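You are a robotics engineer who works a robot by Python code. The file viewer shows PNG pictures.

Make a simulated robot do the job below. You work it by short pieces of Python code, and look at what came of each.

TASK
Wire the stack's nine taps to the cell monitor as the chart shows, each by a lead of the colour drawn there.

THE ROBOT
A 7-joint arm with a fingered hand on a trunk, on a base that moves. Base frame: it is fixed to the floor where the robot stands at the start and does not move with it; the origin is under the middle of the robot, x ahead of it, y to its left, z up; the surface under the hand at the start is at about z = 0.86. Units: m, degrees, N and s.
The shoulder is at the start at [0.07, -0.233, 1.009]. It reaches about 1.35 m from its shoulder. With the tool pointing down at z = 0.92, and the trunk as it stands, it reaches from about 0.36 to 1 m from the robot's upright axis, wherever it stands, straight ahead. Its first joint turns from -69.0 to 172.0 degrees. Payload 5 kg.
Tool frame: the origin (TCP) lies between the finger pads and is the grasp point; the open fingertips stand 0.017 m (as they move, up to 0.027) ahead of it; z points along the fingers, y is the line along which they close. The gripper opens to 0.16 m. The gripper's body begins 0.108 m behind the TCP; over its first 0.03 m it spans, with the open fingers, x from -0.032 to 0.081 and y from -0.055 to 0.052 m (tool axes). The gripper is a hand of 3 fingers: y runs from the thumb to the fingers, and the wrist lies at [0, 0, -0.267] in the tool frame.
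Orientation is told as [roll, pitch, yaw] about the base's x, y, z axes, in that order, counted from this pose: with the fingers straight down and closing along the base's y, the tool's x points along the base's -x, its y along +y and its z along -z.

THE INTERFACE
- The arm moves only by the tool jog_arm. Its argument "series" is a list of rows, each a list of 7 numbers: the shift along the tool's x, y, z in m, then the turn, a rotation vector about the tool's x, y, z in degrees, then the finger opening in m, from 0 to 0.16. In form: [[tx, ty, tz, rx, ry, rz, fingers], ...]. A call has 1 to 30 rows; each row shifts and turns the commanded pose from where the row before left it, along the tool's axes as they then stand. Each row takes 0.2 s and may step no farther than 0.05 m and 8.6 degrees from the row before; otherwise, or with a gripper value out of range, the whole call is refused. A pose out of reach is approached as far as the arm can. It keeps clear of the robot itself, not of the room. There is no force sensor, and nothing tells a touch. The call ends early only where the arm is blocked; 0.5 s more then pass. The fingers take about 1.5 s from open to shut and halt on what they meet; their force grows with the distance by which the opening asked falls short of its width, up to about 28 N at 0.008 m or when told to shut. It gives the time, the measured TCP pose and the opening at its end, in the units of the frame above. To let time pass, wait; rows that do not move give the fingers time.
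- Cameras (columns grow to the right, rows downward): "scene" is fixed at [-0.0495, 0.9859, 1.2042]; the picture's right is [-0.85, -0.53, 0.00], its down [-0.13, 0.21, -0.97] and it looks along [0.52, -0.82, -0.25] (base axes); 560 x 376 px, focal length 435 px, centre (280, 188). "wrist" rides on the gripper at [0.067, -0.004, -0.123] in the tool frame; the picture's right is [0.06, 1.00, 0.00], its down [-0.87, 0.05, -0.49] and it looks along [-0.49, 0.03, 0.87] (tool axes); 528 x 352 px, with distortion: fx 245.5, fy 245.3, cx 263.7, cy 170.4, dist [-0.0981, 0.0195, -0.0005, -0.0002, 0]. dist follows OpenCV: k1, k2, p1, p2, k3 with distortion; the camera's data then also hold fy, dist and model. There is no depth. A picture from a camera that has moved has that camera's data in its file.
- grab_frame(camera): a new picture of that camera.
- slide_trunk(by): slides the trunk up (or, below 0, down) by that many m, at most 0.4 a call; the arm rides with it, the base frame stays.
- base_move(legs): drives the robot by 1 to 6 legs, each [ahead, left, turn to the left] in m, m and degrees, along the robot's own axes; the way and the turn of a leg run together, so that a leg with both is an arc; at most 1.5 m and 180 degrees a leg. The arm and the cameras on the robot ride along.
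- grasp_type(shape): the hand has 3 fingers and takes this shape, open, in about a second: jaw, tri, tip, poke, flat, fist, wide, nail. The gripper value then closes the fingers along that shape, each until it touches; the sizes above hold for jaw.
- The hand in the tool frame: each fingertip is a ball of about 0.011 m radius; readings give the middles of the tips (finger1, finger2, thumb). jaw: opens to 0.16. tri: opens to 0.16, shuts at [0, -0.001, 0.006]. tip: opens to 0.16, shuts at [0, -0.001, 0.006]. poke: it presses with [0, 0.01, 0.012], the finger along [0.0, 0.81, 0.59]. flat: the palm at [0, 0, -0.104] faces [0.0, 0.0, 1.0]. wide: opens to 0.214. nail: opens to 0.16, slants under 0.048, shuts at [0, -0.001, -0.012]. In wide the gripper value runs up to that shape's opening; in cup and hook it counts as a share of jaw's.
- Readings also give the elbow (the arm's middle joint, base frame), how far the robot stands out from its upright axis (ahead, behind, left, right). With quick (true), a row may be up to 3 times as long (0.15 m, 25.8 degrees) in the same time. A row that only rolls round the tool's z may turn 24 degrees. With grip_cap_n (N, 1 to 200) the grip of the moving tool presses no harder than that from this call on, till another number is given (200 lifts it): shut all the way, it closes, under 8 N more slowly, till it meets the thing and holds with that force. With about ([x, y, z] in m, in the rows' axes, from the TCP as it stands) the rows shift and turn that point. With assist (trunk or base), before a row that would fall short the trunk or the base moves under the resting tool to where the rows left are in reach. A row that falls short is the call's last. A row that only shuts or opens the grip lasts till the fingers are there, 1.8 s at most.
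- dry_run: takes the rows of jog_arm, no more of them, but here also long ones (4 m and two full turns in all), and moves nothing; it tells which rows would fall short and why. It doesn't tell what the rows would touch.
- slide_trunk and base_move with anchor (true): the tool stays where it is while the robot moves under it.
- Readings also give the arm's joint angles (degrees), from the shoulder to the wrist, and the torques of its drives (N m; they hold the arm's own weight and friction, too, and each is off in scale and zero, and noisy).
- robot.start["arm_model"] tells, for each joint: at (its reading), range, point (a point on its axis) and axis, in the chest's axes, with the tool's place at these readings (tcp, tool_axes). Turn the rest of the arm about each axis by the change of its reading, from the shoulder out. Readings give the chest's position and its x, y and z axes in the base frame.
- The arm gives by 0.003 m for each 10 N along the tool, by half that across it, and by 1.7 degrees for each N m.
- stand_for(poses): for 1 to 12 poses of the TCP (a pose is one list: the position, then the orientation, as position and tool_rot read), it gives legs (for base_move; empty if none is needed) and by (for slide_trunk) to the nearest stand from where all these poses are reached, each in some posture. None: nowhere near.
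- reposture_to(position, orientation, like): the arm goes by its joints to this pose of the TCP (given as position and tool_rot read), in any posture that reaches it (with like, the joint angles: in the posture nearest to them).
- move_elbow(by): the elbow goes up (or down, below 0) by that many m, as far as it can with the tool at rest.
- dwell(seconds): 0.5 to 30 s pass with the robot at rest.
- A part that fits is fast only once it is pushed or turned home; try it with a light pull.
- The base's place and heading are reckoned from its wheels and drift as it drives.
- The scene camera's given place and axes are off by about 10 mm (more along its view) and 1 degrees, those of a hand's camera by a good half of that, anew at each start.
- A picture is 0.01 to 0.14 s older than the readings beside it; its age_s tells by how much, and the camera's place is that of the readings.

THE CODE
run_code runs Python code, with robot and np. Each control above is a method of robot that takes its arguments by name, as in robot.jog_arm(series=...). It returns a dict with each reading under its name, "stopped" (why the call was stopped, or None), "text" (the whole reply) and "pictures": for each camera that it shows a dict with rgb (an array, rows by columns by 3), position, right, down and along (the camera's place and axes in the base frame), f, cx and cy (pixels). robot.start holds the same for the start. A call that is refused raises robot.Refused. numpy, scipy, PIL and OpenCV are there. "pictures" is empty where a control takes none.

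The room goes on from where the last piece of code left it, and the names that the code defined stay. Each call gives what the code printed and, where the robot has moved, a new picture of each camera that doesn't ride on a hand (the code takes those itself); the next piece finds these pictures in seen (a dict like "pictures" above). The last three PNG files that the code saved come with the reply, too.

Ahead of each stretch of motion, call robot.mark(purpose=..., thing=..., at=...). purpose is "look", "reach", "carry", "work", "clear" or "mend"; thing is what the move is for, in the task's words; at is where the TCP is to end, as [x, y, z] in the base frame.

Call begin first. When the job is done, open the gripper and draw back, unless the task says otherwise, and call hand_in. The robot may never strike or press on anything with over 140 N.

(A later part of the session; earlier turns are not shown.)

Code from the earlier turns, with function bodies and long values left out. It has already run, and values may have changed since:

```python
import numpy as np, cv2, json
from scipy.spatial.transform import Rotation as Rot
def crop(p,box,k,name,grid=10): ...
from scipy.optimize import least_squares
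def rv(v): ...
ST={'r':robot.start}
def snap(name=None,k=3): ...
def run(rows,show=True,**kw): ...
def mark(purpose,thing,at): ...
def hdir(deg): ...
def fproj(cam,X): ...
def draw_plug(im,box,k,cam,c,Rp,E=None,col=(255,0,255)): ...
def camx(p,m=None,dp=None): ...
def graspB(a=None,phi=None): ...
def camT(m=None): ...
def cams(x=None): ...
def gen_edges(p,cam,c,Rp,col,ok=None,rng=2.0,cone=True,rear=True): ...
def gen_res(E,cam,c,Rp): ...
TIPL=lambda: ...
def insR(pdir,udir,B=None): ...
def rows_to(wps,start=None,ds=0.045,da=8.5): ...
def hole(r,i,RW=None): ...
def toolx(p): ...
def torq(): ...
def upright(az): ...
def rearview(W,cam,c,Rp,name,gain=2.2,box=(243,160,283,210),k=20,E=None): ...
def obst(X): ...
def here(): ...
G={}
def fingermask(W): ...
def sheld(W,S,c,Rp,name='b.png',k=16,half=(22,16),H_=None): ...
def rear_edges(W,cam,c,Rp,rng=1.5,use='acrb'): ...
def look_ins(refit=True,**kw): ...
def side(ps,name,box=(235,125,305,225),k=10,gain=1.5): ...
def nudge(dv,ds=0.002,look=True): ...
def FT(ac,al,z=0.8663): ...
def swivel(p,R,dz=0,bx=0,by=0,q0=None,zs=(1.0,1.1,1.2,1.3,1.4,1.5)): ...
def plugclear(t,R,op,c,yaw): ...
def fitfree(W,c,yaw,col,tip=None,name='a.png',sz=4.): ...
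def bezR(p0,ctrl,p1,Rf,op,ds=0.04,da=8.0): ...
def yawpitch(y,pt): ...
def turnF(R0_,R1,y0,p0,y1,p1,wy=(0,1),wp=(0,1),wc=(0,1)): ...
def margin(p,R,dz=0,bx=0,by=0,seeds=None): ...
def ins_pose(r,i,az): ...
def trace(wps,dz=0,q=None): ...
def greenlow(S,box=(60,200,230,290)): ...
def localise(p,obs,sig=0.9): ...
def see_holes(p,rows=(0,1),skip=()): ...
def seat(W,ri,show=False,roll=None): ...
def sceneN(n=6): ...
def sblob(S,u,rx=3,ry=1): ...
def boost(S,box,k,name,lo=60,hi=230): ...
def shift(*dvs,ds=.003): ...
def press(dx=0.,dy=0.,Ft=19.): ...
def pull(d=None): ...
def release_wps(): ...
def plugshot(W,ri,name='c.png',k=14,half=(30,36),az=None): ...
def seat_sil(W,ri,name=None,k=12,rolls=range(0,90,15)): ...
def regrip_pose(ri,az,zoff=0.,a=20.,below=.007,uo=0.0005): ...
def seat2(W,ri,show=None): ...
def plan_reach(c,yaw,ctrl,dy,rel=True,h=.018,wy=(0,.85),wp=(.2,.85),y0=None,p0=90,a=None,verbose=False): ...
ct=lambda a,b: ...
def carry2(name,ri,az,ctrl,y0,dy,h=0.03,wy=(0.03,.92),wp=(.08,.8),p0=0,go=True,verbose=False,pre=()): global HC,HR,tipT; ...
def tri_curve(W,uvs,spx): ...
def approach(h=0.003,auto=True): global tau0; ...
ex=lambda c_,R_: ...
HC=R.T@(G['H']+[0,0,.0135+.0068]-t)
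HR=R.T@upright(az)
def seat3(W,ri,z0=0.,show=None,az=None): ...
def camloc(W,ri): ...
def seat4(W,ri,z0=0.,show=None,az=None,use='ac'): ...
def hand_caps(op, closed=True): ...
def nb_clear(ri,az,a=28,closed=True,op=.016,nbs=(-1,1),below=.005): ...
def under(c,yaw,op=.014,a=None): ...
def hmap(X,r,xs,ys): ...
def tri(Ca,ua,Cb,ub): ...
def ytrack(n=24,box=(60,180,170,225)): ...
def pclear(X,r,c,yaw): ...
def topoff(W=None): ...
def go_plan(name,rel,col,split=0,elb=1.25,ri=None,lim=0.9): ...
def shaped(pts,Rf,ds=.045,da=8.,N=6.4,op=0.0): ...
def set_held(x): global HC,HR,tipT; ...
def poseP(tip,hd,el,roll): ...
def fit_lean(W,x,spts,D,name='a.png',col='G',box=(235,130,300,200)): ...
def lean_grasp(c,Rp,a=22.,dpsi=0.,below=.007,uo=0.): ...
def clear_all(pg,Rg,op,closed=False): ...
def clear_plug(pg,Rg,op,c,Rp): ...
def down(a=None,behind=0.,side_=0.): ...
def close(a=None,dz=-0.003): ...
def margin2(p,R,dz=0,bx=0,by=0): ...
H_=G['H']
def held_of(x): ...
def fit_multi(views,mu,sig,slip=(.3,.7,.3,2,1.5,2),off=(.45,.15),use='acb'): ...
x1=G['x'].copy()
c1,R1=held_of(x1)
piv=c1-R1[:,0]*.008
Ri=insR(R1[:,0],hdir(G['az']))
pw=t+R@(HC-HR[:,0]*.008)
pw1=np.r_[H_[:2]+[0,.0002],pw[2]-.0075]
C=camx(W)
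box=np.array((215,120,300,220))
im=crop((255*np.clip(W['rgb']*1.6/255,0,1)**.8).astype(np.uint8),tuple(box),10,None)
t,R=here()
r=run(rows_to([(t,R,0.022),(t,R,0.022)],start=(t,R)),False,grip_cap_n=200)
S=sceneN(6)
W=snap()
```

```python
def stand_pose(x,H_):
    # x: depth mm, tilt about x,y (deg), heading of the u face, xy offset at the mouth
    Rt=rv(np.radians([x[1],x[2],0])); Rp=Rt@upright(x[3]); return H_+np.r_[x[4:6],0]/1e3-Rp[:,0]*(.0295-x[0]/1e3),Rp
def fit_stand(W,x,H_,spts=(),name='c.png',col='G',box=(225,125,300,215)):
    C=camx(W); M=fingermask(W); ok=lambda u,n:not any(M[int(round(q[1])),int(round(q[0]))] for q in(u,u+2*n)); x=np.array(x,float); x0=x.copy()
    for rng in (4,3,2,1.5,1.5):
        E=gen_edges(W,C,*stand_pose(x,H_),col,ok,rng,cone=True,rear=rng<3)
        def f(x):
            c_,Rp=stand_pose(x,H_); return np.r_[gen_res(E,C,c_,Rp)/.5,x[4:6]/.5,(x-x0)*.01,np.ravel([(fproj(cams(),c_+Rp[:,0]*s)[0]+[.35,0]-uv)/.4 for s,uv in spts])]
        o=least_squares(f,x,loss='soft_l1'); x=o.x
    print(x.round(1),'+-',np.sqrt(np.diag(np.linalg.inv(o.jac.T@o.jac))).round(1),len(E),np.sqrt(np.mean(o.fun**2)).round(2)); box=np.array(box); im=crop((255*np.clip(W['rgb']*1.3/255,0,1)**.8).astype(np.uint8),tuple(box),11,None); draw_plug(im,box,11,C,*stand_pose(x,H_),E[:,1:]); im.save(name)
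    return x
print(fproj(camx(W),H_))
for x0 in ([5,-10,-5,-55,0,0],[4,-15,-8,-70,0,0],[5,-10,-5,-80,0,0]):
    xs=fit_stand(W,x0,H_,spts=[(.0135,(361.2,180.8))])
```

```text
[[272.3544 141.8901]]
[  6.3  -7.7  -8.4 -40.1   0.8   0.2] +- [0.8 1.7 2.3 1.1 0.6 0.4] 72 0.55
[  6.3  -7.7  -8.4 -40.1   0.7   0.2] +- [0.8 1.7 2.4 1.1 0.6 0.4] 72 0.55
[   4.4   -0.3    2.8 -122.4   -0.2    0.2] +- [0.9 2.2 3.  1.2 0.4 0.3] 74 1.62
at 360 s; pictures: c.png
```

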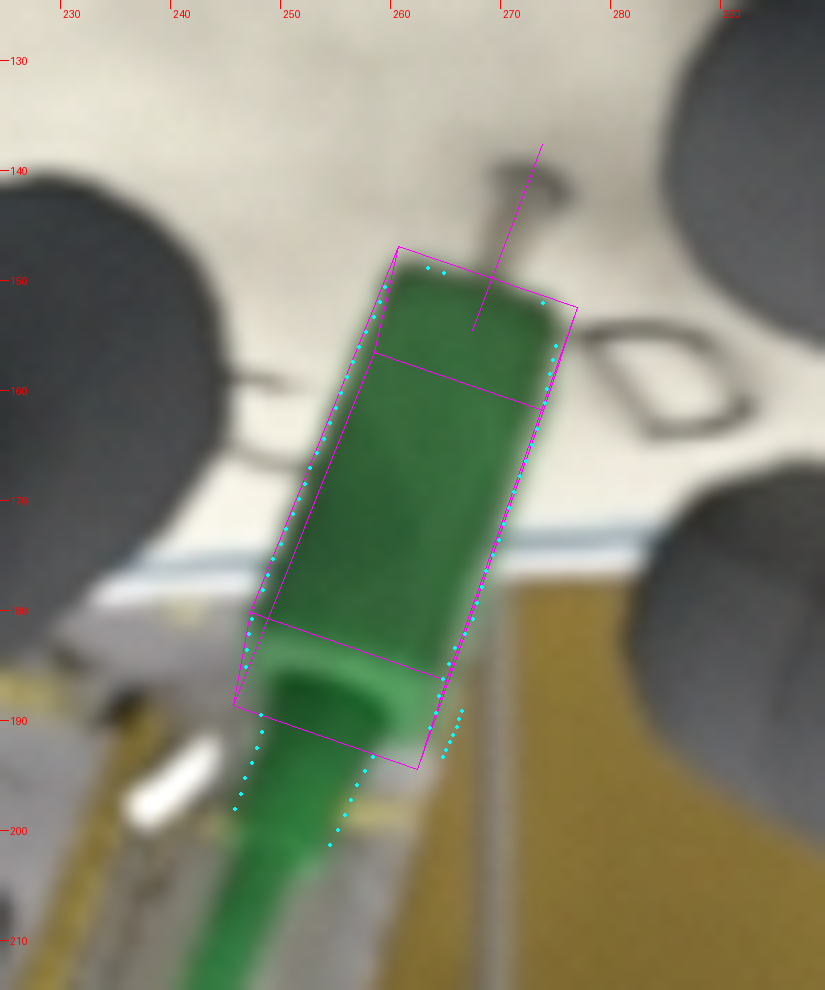

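```python
xs=fit_stand(W,[6,-8,-8,-40,0,0],H_,spts=[(.0135,(361.2,180.8))]); cP,RP=stand_pose(xs,H_)
def nb_clear(pg,Rg,op,closed,hs):
    S_=hand_caps(op,closed); X=pg+S_[:,:3]@Rg.T; o={}
    for ri in hs:
        d=X-hole(*ri); r_=np.hypot(d[:,0],d[:,1]); o[ri]=[round(float((np.hypot(np.maximum(r_-rad,0),np.maximum(d[:,2]-top,0))-S_[:,3]).min())*1e3,1) for rad,top in((.007,.027),(.0035,.037),(.0016,.06))]
    ob=obst(X); o['body']=round(float((np.minimum(ob['mon'],ob['stack'])-S_[:,3]).min())*1e3,1); return o
t,R=here()
for dpsi in (-15,-8,0,8,15):
    pg,Rg=lean_grasp(cP,RP,a=24,dpsi=dpsi,below=.006,uo=0.0003); u_=Rg@graspB(24)[:,2]
    print(dpsi,'az',np.degrees(np.arctan2(u_[1],u_[0])).round(),nb_clear(pg,Rg,.018,False,[(1,2)]),((pg-t)*1e3).round(1),np.degrees(Rot.from_matrix(R.T@Rg).magnitude()).round(1))
```

```text
[  6.3  -7.7  -8.4 -40.1   0.8   0.2] +- [0.8 1.6 2.3 1.1 0.6 0.4] 72 0.55
-15 az -25.0 {(1, 2): [-7.3, -6.7, -6.3], 'body': 12.2} [-8.4 13.9  3.8] 36.2
-8 az -32.0 {(1, 2): [-5.1, -3.8, -2.8], 'body': 12.3} [-8.4 12.8  4. ] 30.8
0 az -40.0 {(1, 2): [-2.2, -0.3, 1.1], 'body': 12.3} [-8.5 11.5  4.1] 25.5
8 az -48.0 {(1, 2): [1.0, 3.2, 4.8], 'body': 12.2} [-8.9 10.2  4.2] 21.9
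15 az -55.0 {(1, 2): [3.8, 6.2, 8.0], 'body': 12.0} [-9.3  9.2  4.3] 20.8
at 360 s; pictures: c.png
```

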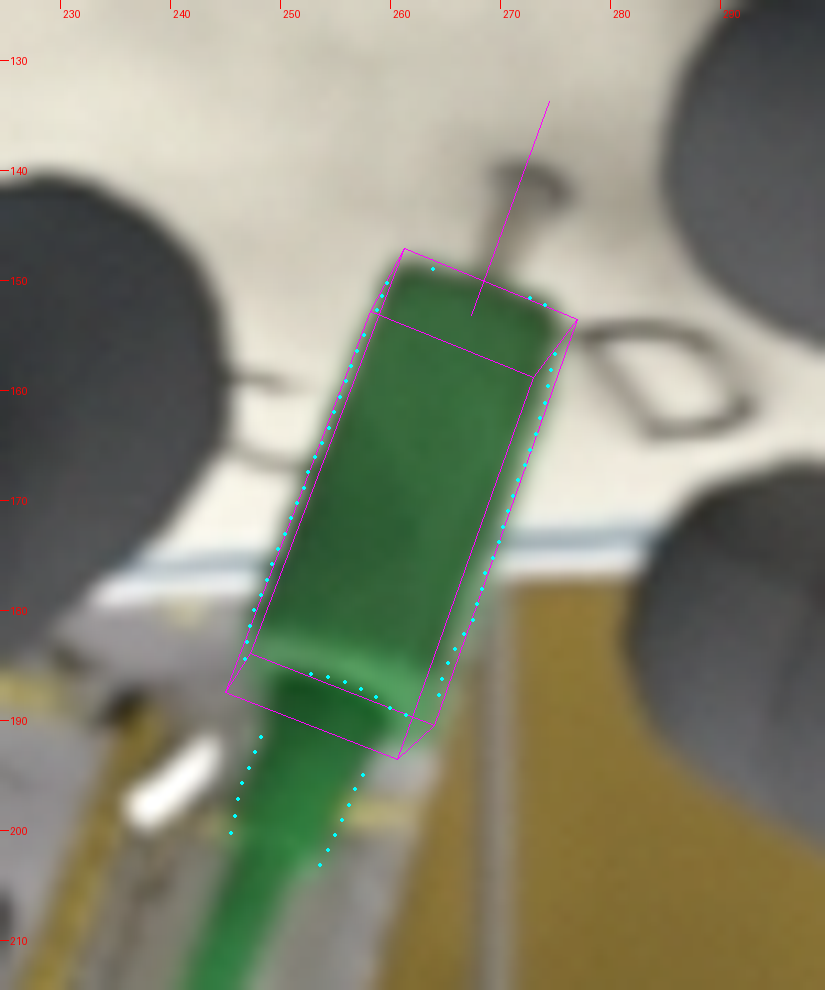

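```python
def fit_stand(W,x,H_,spts=(),name='c.png',col='G',box=(225,125,300,215),use='ab'):
    C=camx(W); M=fingermask(W); ok=lambda u,n:not any(M[int(round(q[1])),int(round(q[0]))] for q in(u,u+2*n)); x=np.array(x,float); x0=x.copy()
    for rng in (4,3,2,1.5,1.5):
        E=gen_edges(W,C,*stand_pose(x,H_),col,ok,rng,cone=True,rear=False); E2=rear_edges(W,C,*stand_pose(x,H_),rng,use); E=np.r_[E,E2[:,:8]]
        def f(x):
            c_,Rp=stand_pose(x,H_); return np.r_[gen_res(E,C,c_,Rp)/.5,x[4:6]/.5,(x-x0)*.01,np.ravel([(fproj(cams(),c_+Rp[:,0]*s)[0]+[.35,0]-uv)/.3 for s,uv in spts])]
        o=least_squares(f,x,loss='soft_l1'); x=o.x
    print(x.round(1),'+-',np.sqrt(np.diag(np.linalg.inv(o.jac.T@o.jac))).round(1),len(E),len(E2),np.sqrt(np.mean(o.fun**2)).round(2)); box=np.array(box); im=crop((255*np.clip(W['rgb']*1.3/255,0,1)**.8).astype(np.uint8),tuple(box),11,None); draw_plug(im,box,11,C,*stand_pose(x,H_),E[:,1:]); im.save(name)
    return x
for use in ('a','ab'):
    xs=fit_stand(W,[6,-6,-6,-40,0,0],H_,spts=[(.0135,(361.2,180.8)),(-.0135,(362.0,171.3))],use=use)
cP,RP=stand_pose(xs,H_); box=np.array((345,155,375,195)); im=crop(S,tuple(box),22,None,grid=5); draw_plug(im,box,22,cams(),cP,RP); im.save('b.png')
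```

```text
[  5.8  -3.7  -2.9 -39.1   0.3   0.6] +- [0.4 0.8 1.1 0.8 0.4 0.3] 78 11 0.52
[  5.5  -2.6  -1.5 -38.7   0.1   0.7] +- [0.4 0.8 1.1 0.8 0.4 0.3] 86 19 0.63
at 360 s; pictures: c.png, b.png
```

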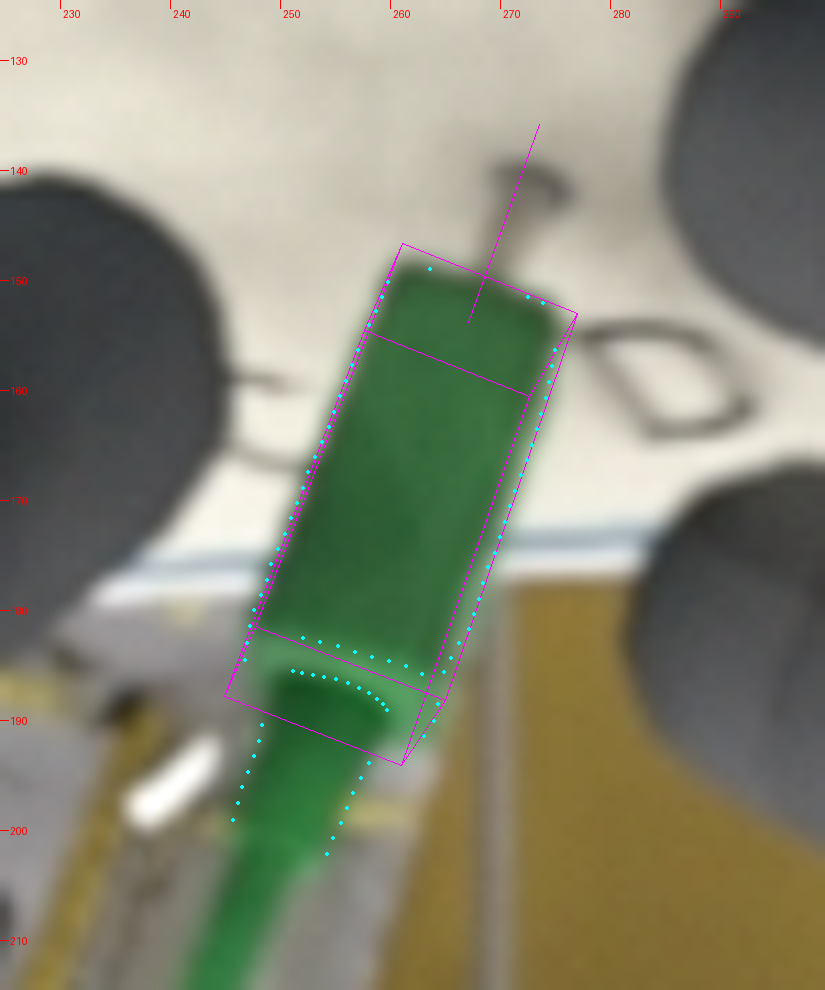

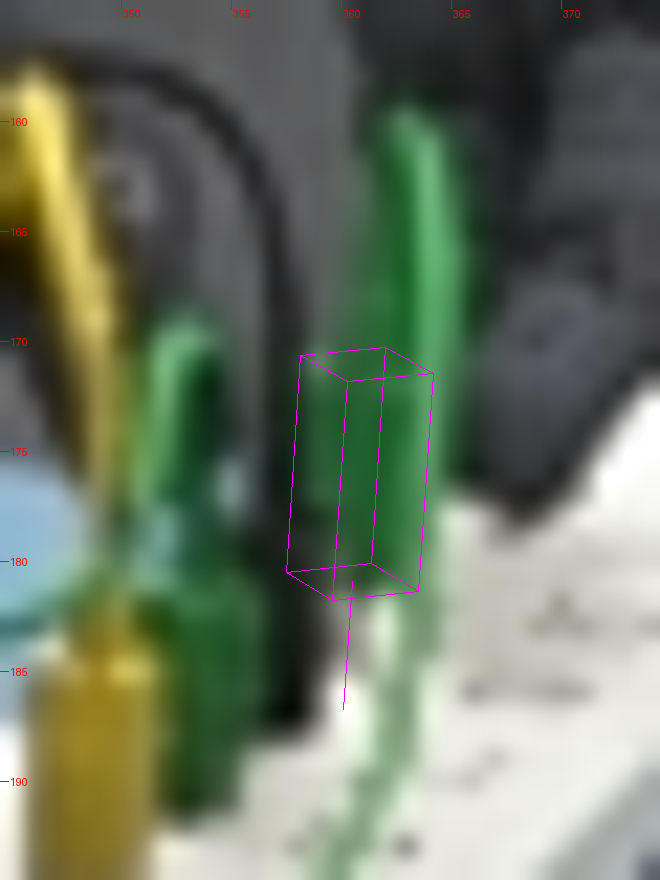

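```python
xs=np.array([5.7,-3.2,-2.3,-39,.2,.6]); cP,RP=stand_pose(xs,H_)
pg,Rg=lean_grasp(cP,RP,a=28,dpsi=14,below=.0058,uo=-0.0002); t,R=here(); u_=Rg@graspB(28)[:,2]
print(np.degrees(np.arctan2(u_[1],u_[0])).round(),nb_clear(pg,Rg,.016,False,[(1,2)]),((pg-t)*1e3).round(1),np.degrees(Rot.from_matrix(R.T@Rg).magnitude()).round(1))
mark('mend','green lead plug (slid out of the pinch in socket D)',pg)
r=run(rows_to([(pg,Rg,.016,.006),(pg,Rg,0.0),(pg,Rg,0.0)],start=(t,R)),False); T=np.array(r['fingertips']); print(r['opening'],np.ravel(T),np.linalg.norm(T[1]-T[2]))
W=snap(); localise(W,see_holes(W)); t,R=toolx(W); HC,HR=R.T@(cP-t),R.T@RP; tipT=HC+HR@TIPL(); G.update(HC=HC,HR=HR); G['Wa']=W; tau0=torq(); rearview(W,camT(),HC,HR,'c.png',2.0); S=sceneN(2); sheld(W,S,HC,HR,half=(14,18),k=22,H_=H_)
```

```text
-53.0 {(1, 2): [6.6, 9.0, 10.9], 'body': 8.1} [-6.4  7.6  3.9] 9.6
0.0012 [ 0.0147  0.0025  0.0043 -0.0148  0.0145  0.0061 -0.0001 -0.0118  0.0037] 0.03022482423439382
holes [(1, 5), (1, 6)] dp [ 0.96  0.84 -0.23  0.01 -0.    0.02] res 0.3
scene tip [360.07 186.77] root [360.52 181.01]
at 363 s; pictures: scene, c.png, b.png
```

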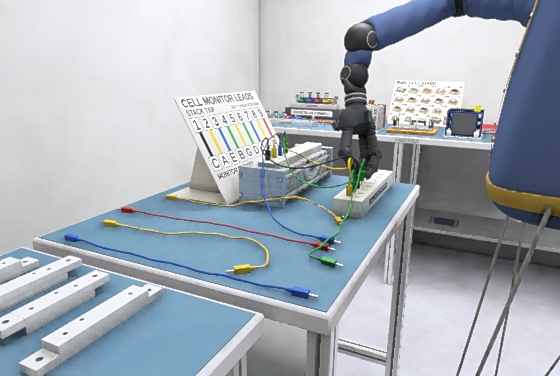

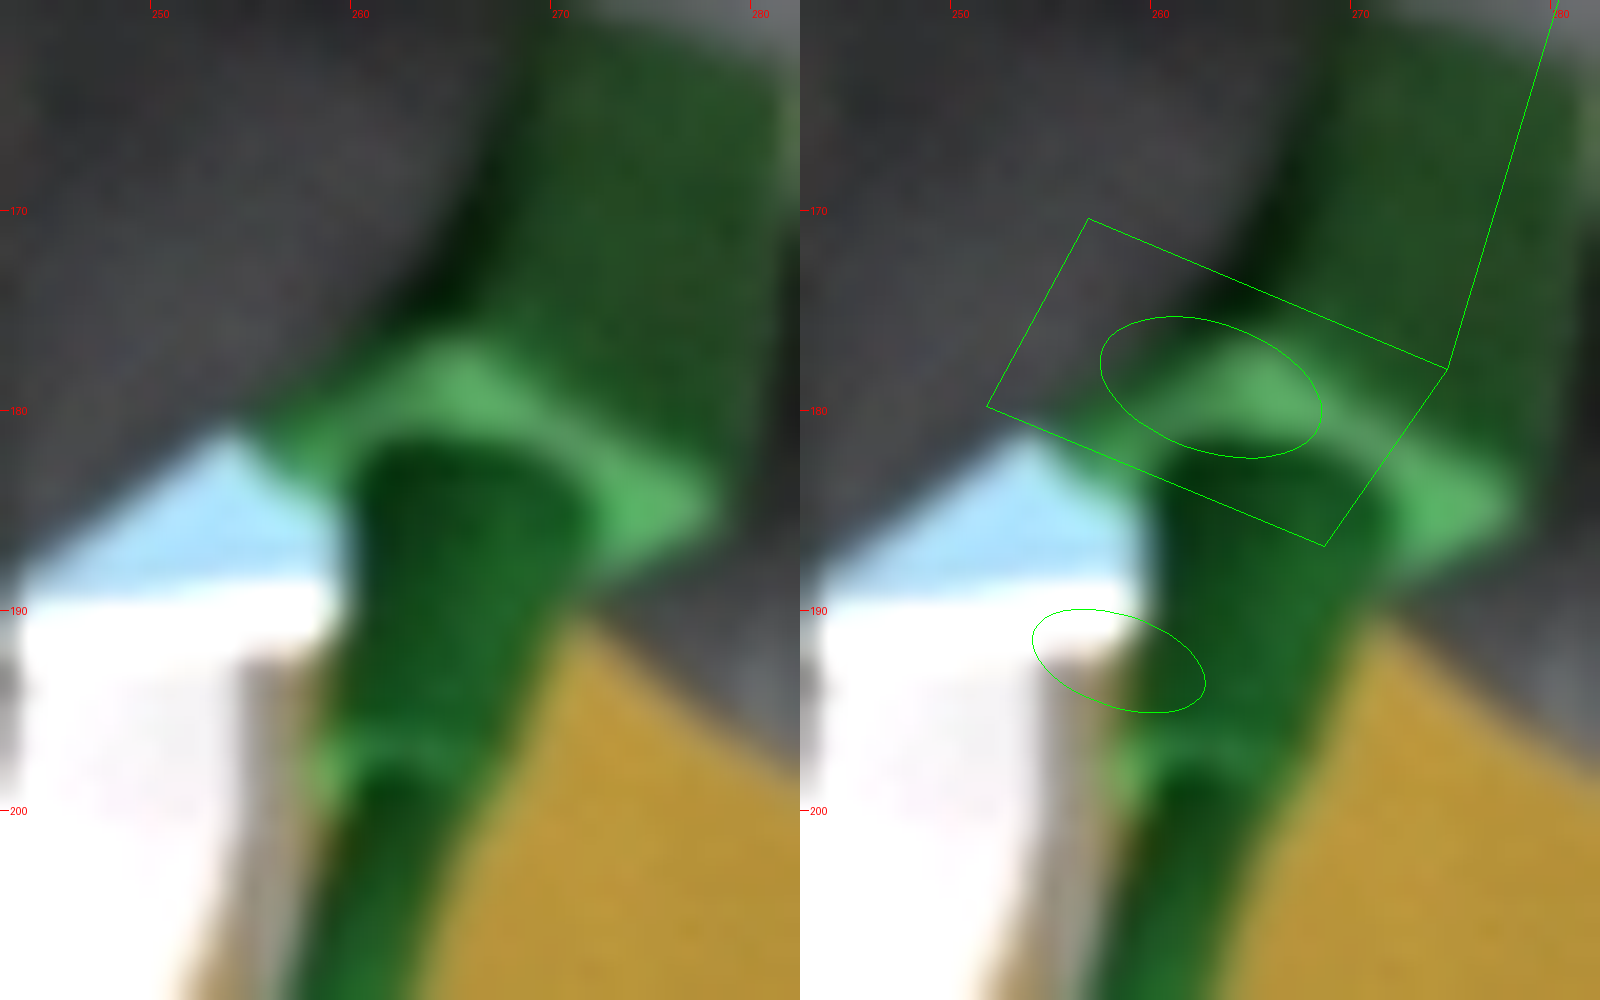

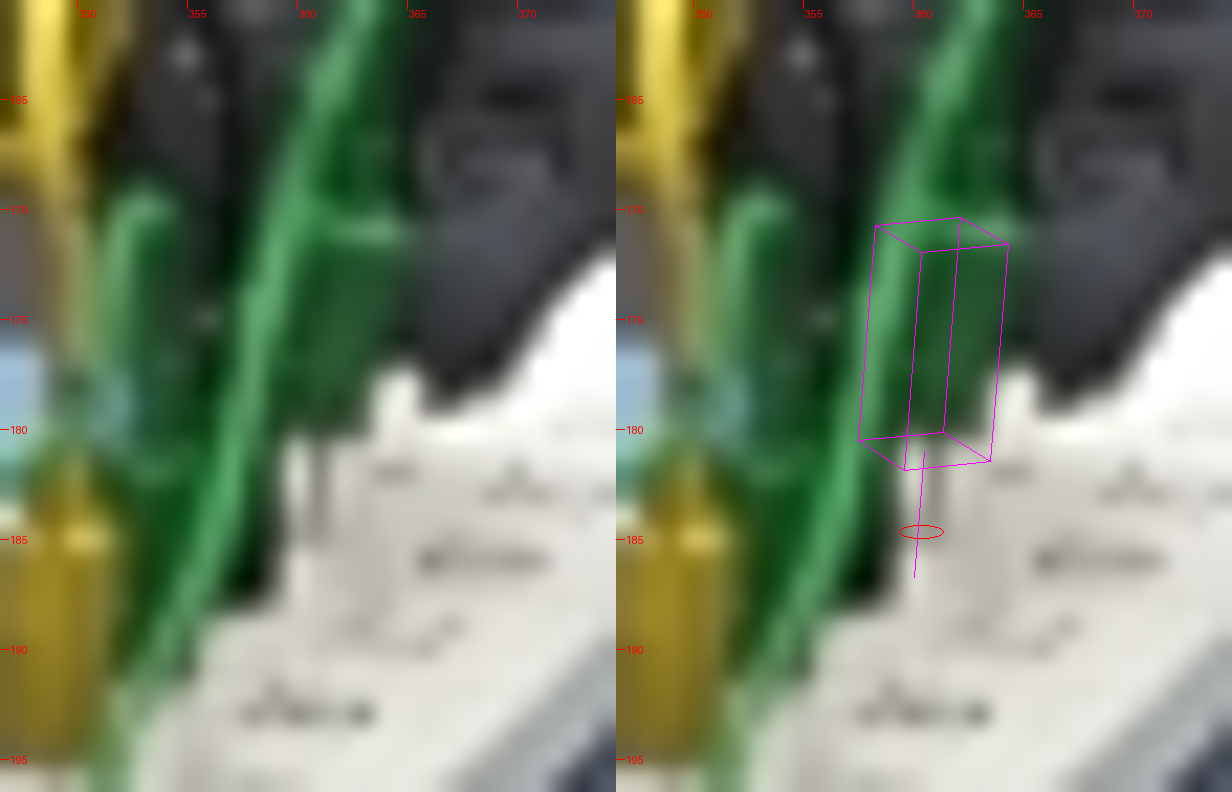

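```python
def fit_in(W,x,H_,spts=(),use='acb',name='c.png',off=.35):
    C=camx(W); x=np.array(x,float); x0=x.copy()
    for rng in (4,3,2,1.5,1.5):
        E=rear_edges(W,C,*stand_pose(x,H_),rng,use)
        def f(x):
            c_,Rp=stand_pose(x,H_); return np.r_[gen_res(E,C,c_,Rp)/.6,x[4:6]/.4,(x-x0)*[.2,.05,.05,.05,0,0],np.ravel([(fproj(cams(),c_+Rp[:,0]*s)[0]+[off,0]-uv)/.3 for s,uv in spts])]
        o=least_squares(f,x,loss='soft_l1'); x=o.x
    print(x.round(1),'+-',np.sqrt(np.diag(np.linalg.inv(o.jac.T@o.jac))).round(1),len(E),np.sqrt(np.mean(o.fun**2)).round(2)); rearview(W,C,*stand_pose(x,H_),name,2.0,E=E); return x
sp=[(.0135,(361.0,179.9)),(-.0135,(362.5,170.4))]
for x0 in ([3,0,-5,-55,0,0],[2,3,-4,-60,0,0],[3.5,-3,-8,-55,0,0]): xs=fit_in(W,x0,H_,sp)
```

```text
[  2.8  -0.8  -4.5 -55.3   0.1   0. ] +- [0.5 0.7 1.1 5.1 0.4 0.4] 33 0.46
[  2.8  -0.7  -4.5 -55.6   0.1   0. ] +- [0.5 0.7 1.1 5.1 0.4 0.4] 33 0.46
[  2.8  -0.8  -4.5 -55.3   0.1  -0. ] +- [0.5 0.7 1.1 5.1 0.4 0.4] 33 0.46
at 363 s; pictures: c.png
```

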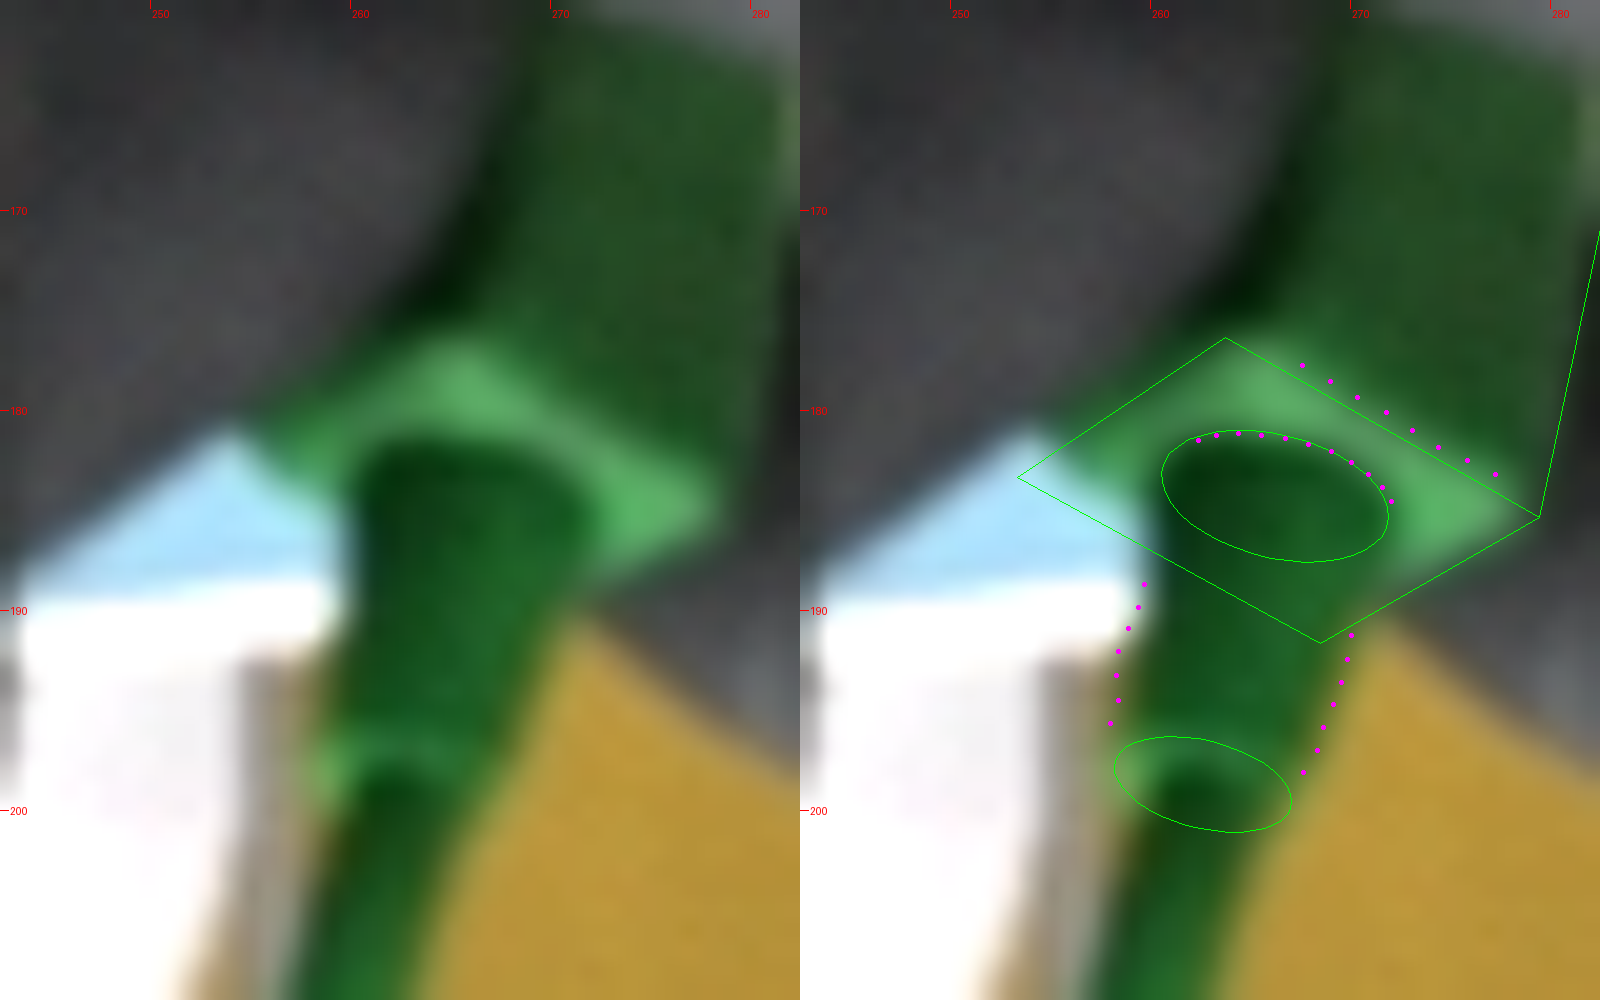

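```python
cP,RP=stand_pose(xs,H_); t,R=toolx(W); HC,HR=R.T@(cP-t),R.T@RP; tipT=HC+HR@TIPL(); G.update(HC=HC,HR=HR)
T=np.array(ST['r']['fingertips']); print('tips in plug frame',((T-HC)@HR*1e3).round(1))
Ri=insR(HR[:,0],hdir(-54)); G['az']=-54; P=lambda d:H_-[0,0,d]-Ri@tipT
mark('work','green lead plug into socket D',P(.016)); tau0=torq()
run(rows_to([(P(.0045),Ri,0.0,.003),(P(.0145),Ri,0.0,.003)],start=(t,R),da=3),False); W=look_ins()
def topoff2(W):
    t,R=toolx(W); cT=camT(); d=(HC-HR[:,0]*.0135-cT[0]); d/=np.linalg.norm(d); e1=np.cross(d,HR[:,0]); e1/=np.linalg.norm(e1); e2=np.cross(e1,d); y=np.zeros(2)
    for rng in (3,2,1.5):
        E=rear_edges(W,cT,HC+(e1*y[0]+e2*y[1])/1e3,HR,rng,'ac'); y=least_squares(lambda y:gen_res(E,cT,HC+(e1*y[0]+e2*y[1])/1e3,HR),y,loss='soft_l1',f_scale=.3).x
    o=(t+R@(HC+(e1*y[0]+e2*y[1])/1e3-HR[:,0]*.0135)-G['H'])*1e3-[0,0,27]; print('top off xy, proud',o.round(2),'slip in picture',y.round(2)); return o
o=topoff2(W)
```

```text
tips in plug frame [[  5.2  12.7  15.1]
 [ -3.3 -13.3  -1.2]
 [ -4.3  16.8  -2.7]]
holes [(1, 5), (1, 6)] dp [ 0.12  1.   -0.35  0.01  0.    0.01] res 0.2
tip-hole [  0.48  -0.55 -11.92] F [-1.4  2.6 12.7] tips y [-0.0003  0.0145 -0.0102]
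scene tip [360.04 188.97] root [360.41 183.11]
scene hole [360.39 184.69]
top off xy, proud [-0.05 -0.9   4.59] slip in picture [ 0.34 -0.61]
at 364 s; pictures: scene, b.png, c.png
```

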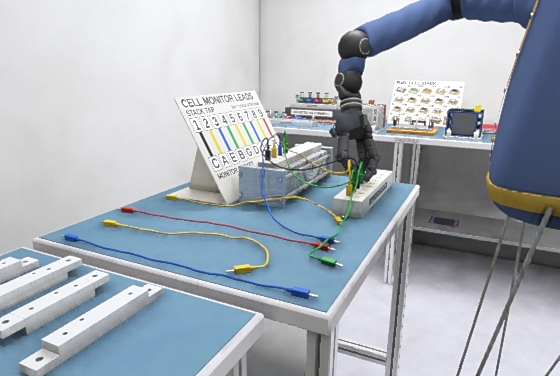

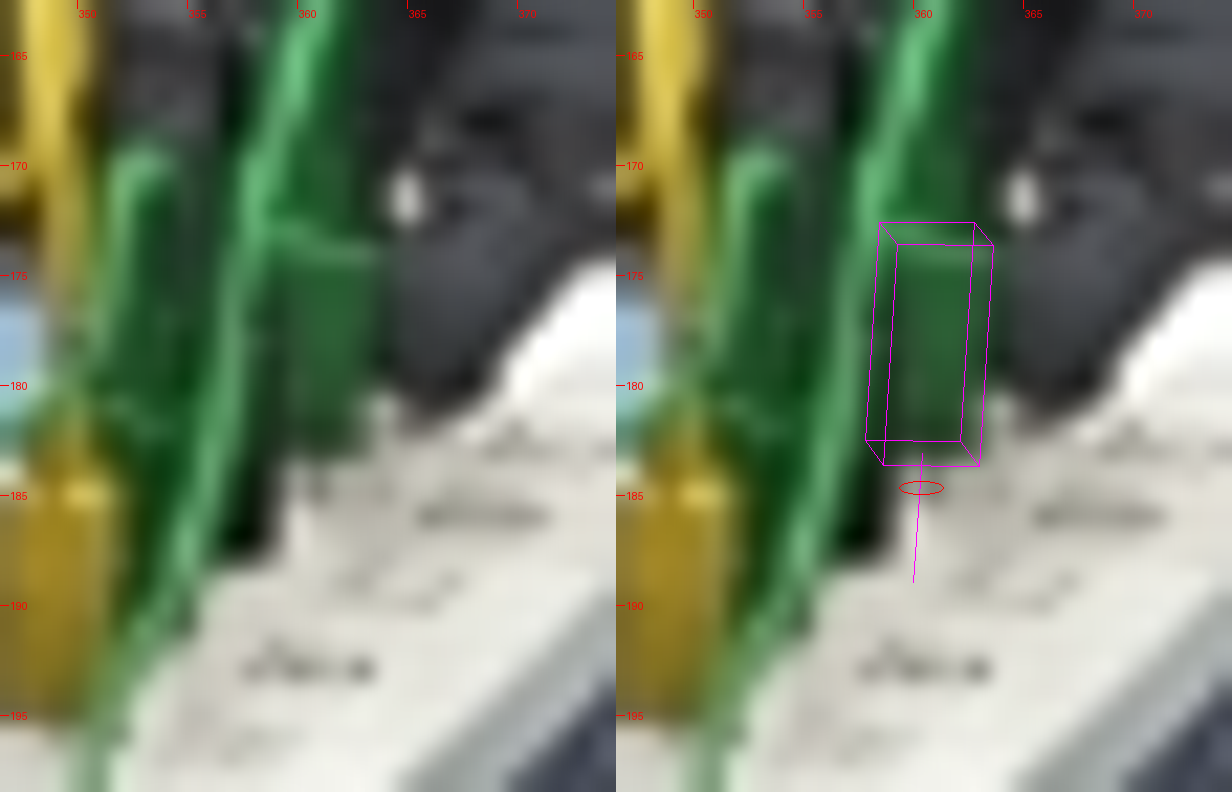

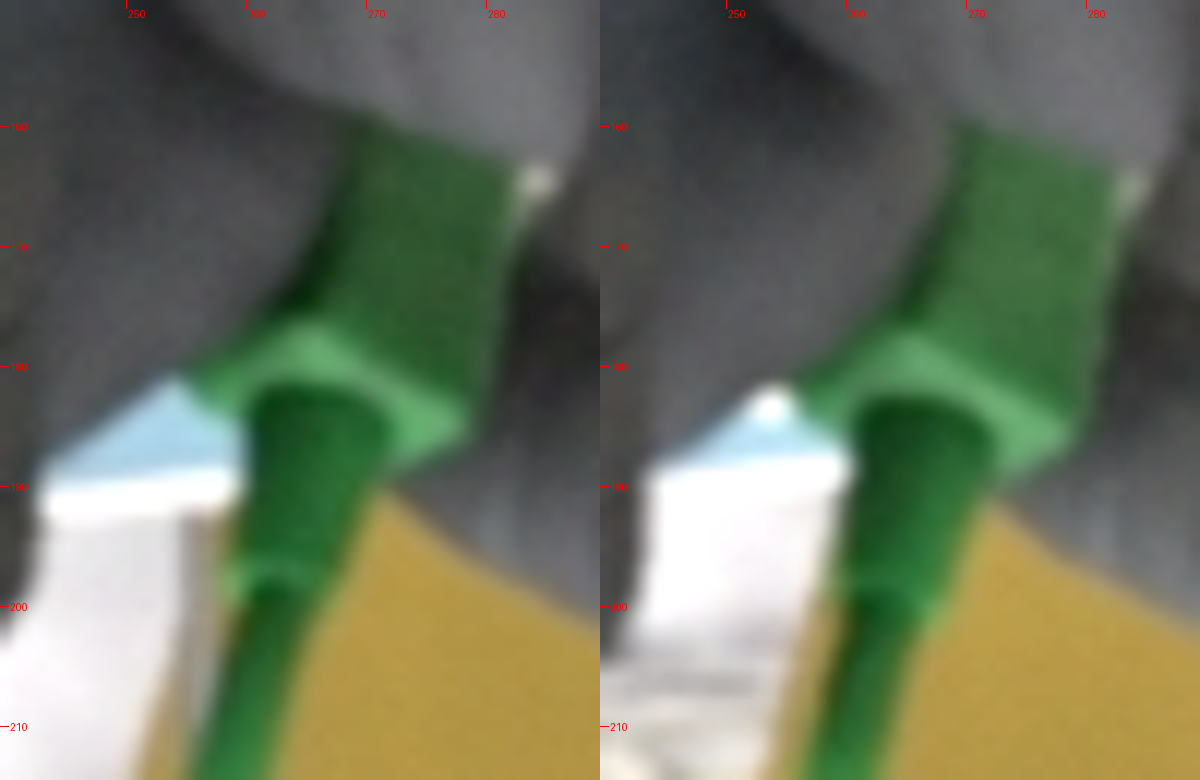

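```python
def seat5(W,ri,z0=0.,use='ac',show=None):
    C=camx(W); t,R=toolx(W); u=R@HR[:,2]; az=np.degrees(np.arctan2(u[1],u[0])); c0=hole(*ri)+[0,0,.0135]; x=np.array([z0,0.]); Rp=upright(az)
    for rng in (3,2,1.5):
        c_=c0+[0,0,x[0]/1e3]+Rp[:,1]*x[1]/1e3; E=rear_edges(W,C,c_,Rp,rng,use)
        x=least_squares(lambda x:gen_res(E,C,c0+[0,0,x[0]/1e3]+Rp[:,1]*x[1]/1e3,Rp),x,loss='soft_l1',f_scale=.3).x
    if show: rearview(W,C,c0+[0,0,x[0]/1e3]+Rp[:,1]*x[1]/1e3,Rp,show,2.0,E=E)
    return x.round(2)
W=shift([0,.6,-7.0]); o=topoff2(W); print(seat5(W,(1,3),o[2]),seat5(W,(1,3),o[2],'acb'),ST['r']['fingertips'])
```

```text
holes [(1, 5), (1, 6)] dp [-0.25  0.42  0.24 -0.01 -0.   -0.01] res 0.2
tip-hole [  0.69  -0.58 -14.95] F [-6.1  1.  25.3] tips y [-0.0024  0.0145 -0.0102]
scene tip [359.9  190.06] root [360.28 184.21]
scene hole [360.39 184.69]
top off xy, proud [ 0.2  -0.87  1.48] slip in picture [ 0.26 -0.51]
[ 0.87 -0.78] [ 0.8  -0.79] [[0.0151, -0.0024, 0.0019], [-0.0148, 0.0145, 0.0061], [0.0, -0.0102, 0.0031]]
at 365 s; pictures: scene, b.png, c.png
```

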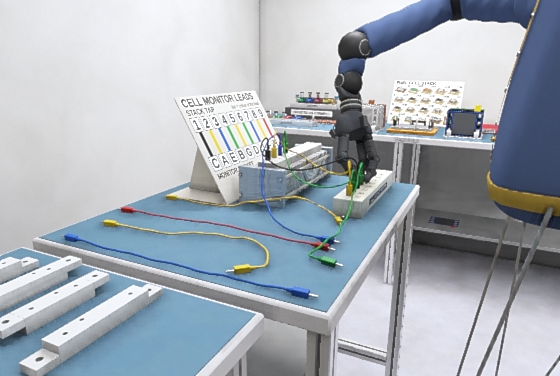

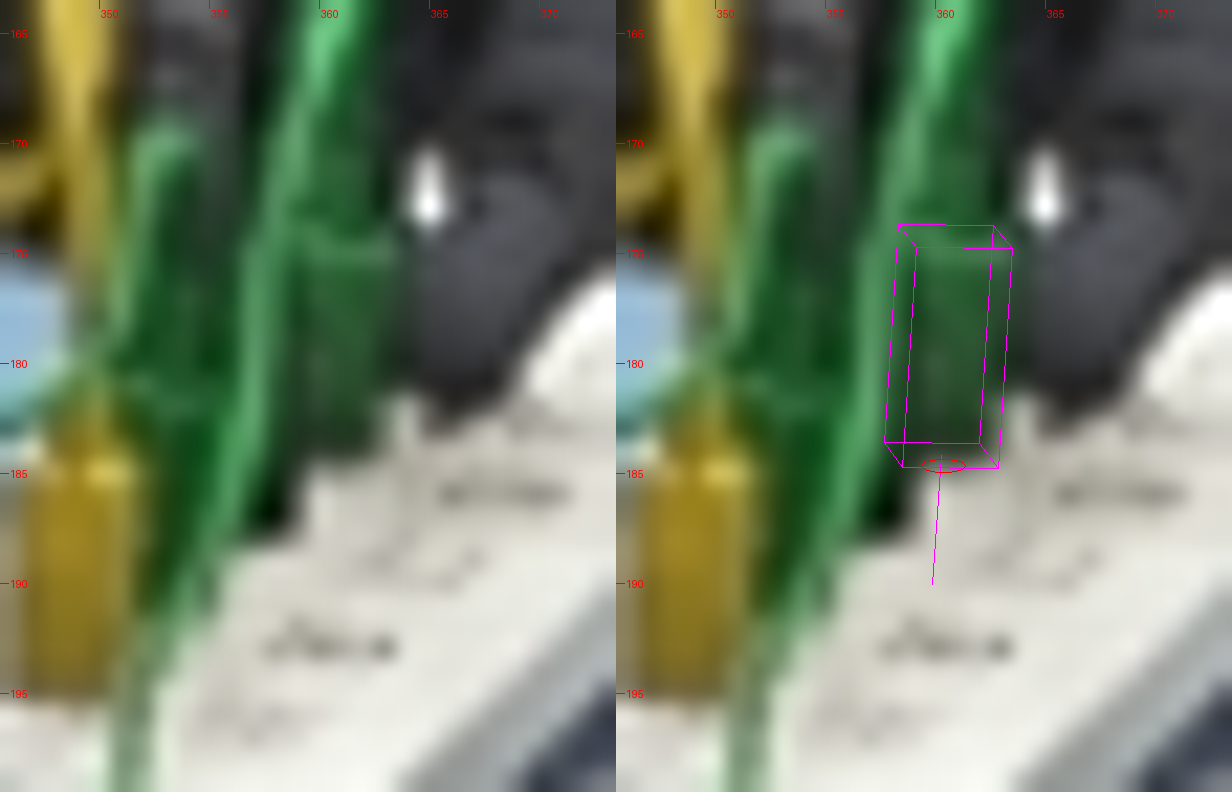

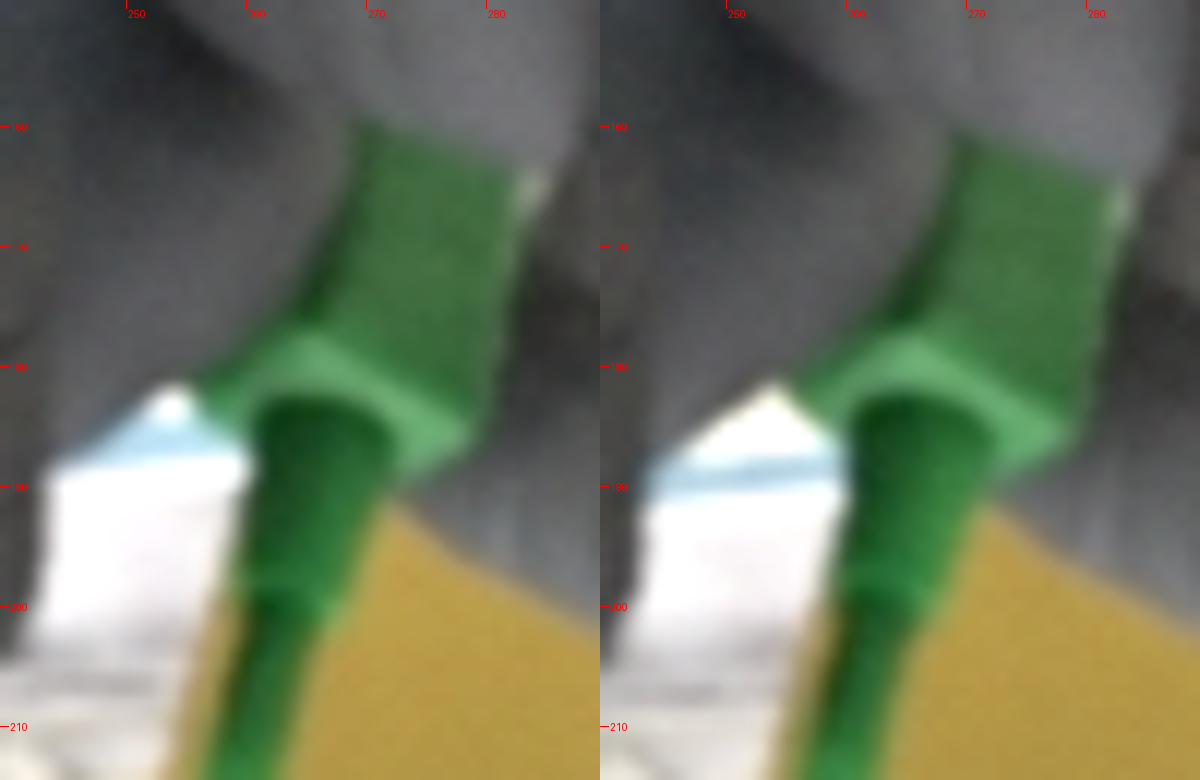

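```python
def rock(deg,dz=0.,dxy=(0,0)):
    global HC,HR,tipT
    t,R=here(); T=np.array(ST['r']['fingertips']); pv=(T[1]+T[2])/2; ax=T[2]-T[1]; ax/=np.linalg.norm(ax); d=rv(ax*np.radians(deg))
    if (R@d@(T[0]-pv))[2]*np.sign(deg)<(R@(T[0]-pv))[2]*np.sign(deg): d=d.T
    R2=R@d; t2=t+R@pv-R2@pv+np.r_[dxy,dz]/1e3
    run(rows_to([(t2,R2,0.0,.003)],start=(t,R),da=3.6),False); HC=pv+d.T@(HC-pv); HR=d.T@HR; tipT=HC+HR@TIPL(); G.update(HC=HC,HR=HR); return look_ins()
W=rock(7,0.3,(0,.4)); o=topoff2(W); print(seat5(W,(1,3),o[2]),seat5(W,(1,3),o[2],'acb'),ST['r']['fingertips'])
```

```text
holes [(1, 5), (1, 6)] dp [-0.43  0.04 -0.23 -0.    0.   -0.01] res 0.2
tip-hole [  0.15   1.03 -16.3 ] F [-6.9  4.2 22. ] tips y [-0.0011  0.0145 -0.0102]
scene tip [359.83 190.73] root [360.2  184.86]
scene hole [360.39 184.69]
top off xy, proud [-0.28  0.93  0.43] slip in picture [-0.06 -0.94]
[1.26 0.75] [1.3  0.76] [[0.0148, -0.0011, 0.0014], [-0.0148, 0.0145, 0.0061], [0.0, -0.0102, 0.0031]]
at 366 s; pictures: scene, b.png, c.png
```

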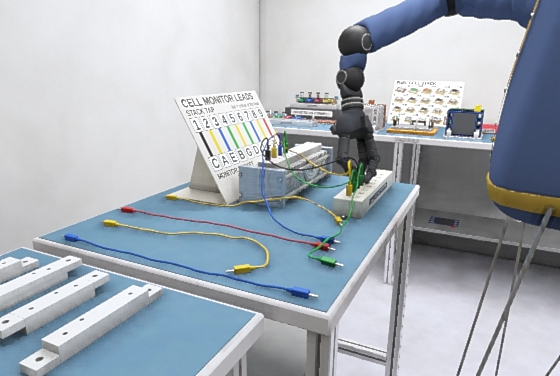

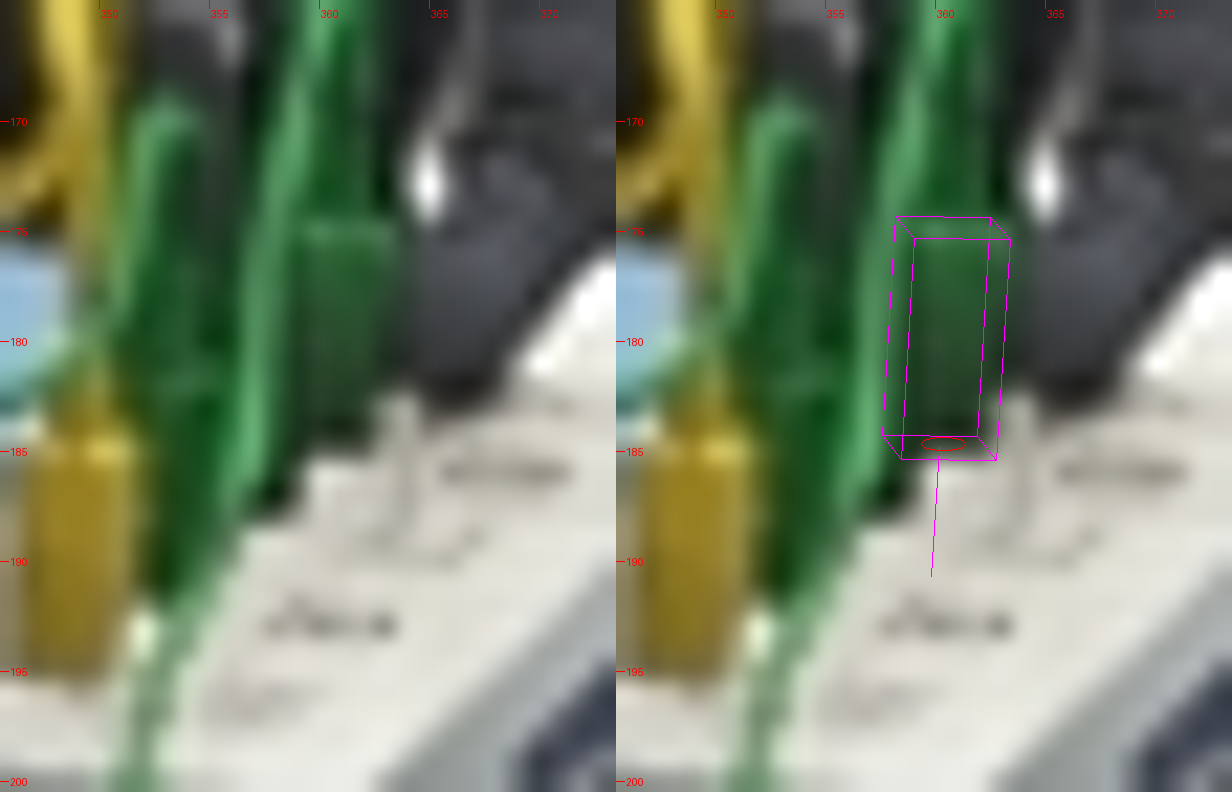

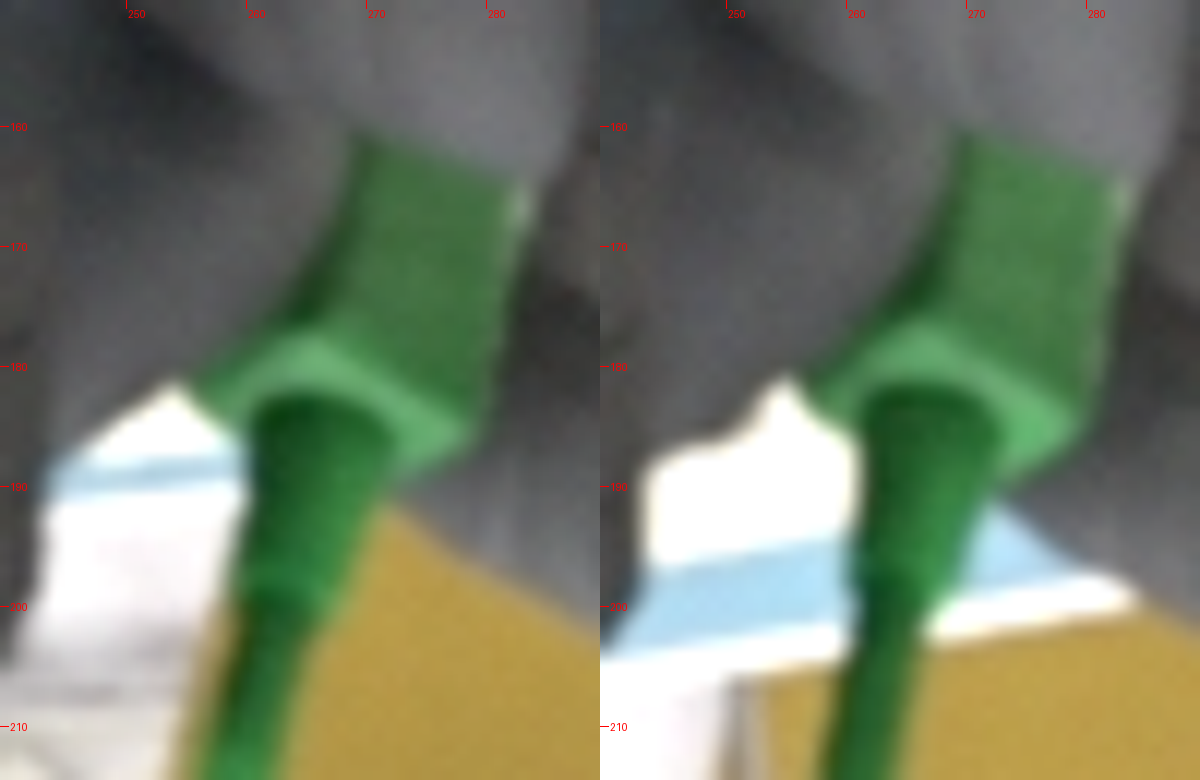

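```python
W=nudge([0,0,9.0],ds=.005); o=topoff2(W); print(seat5(W,(1,3),o[2]))
S=sceneN(4); crop(S,(280,140,400,280),8,'a.png',grid=10)
```

```text
holes [(1, 5), (1, 6)] dp [-0.25  0.89 -0.07  0.    0.    0.  ] res 0.1
tip-hole [ -0.06   0.92 -15.1 ] F [-1.  -0.  -9.8] tips y [-0.0009  0.014  -0.0083]
scene tip [359.95 190.29] root [360.3  184.43]
scene hole [360.39 184.69]
top off xy, proud [-0.12  0.34  0.81] slip in picture [0.43 0.11]
[1.13 0.27]
at 366 s; pictures: scene, b.png, c.png, a.png
```

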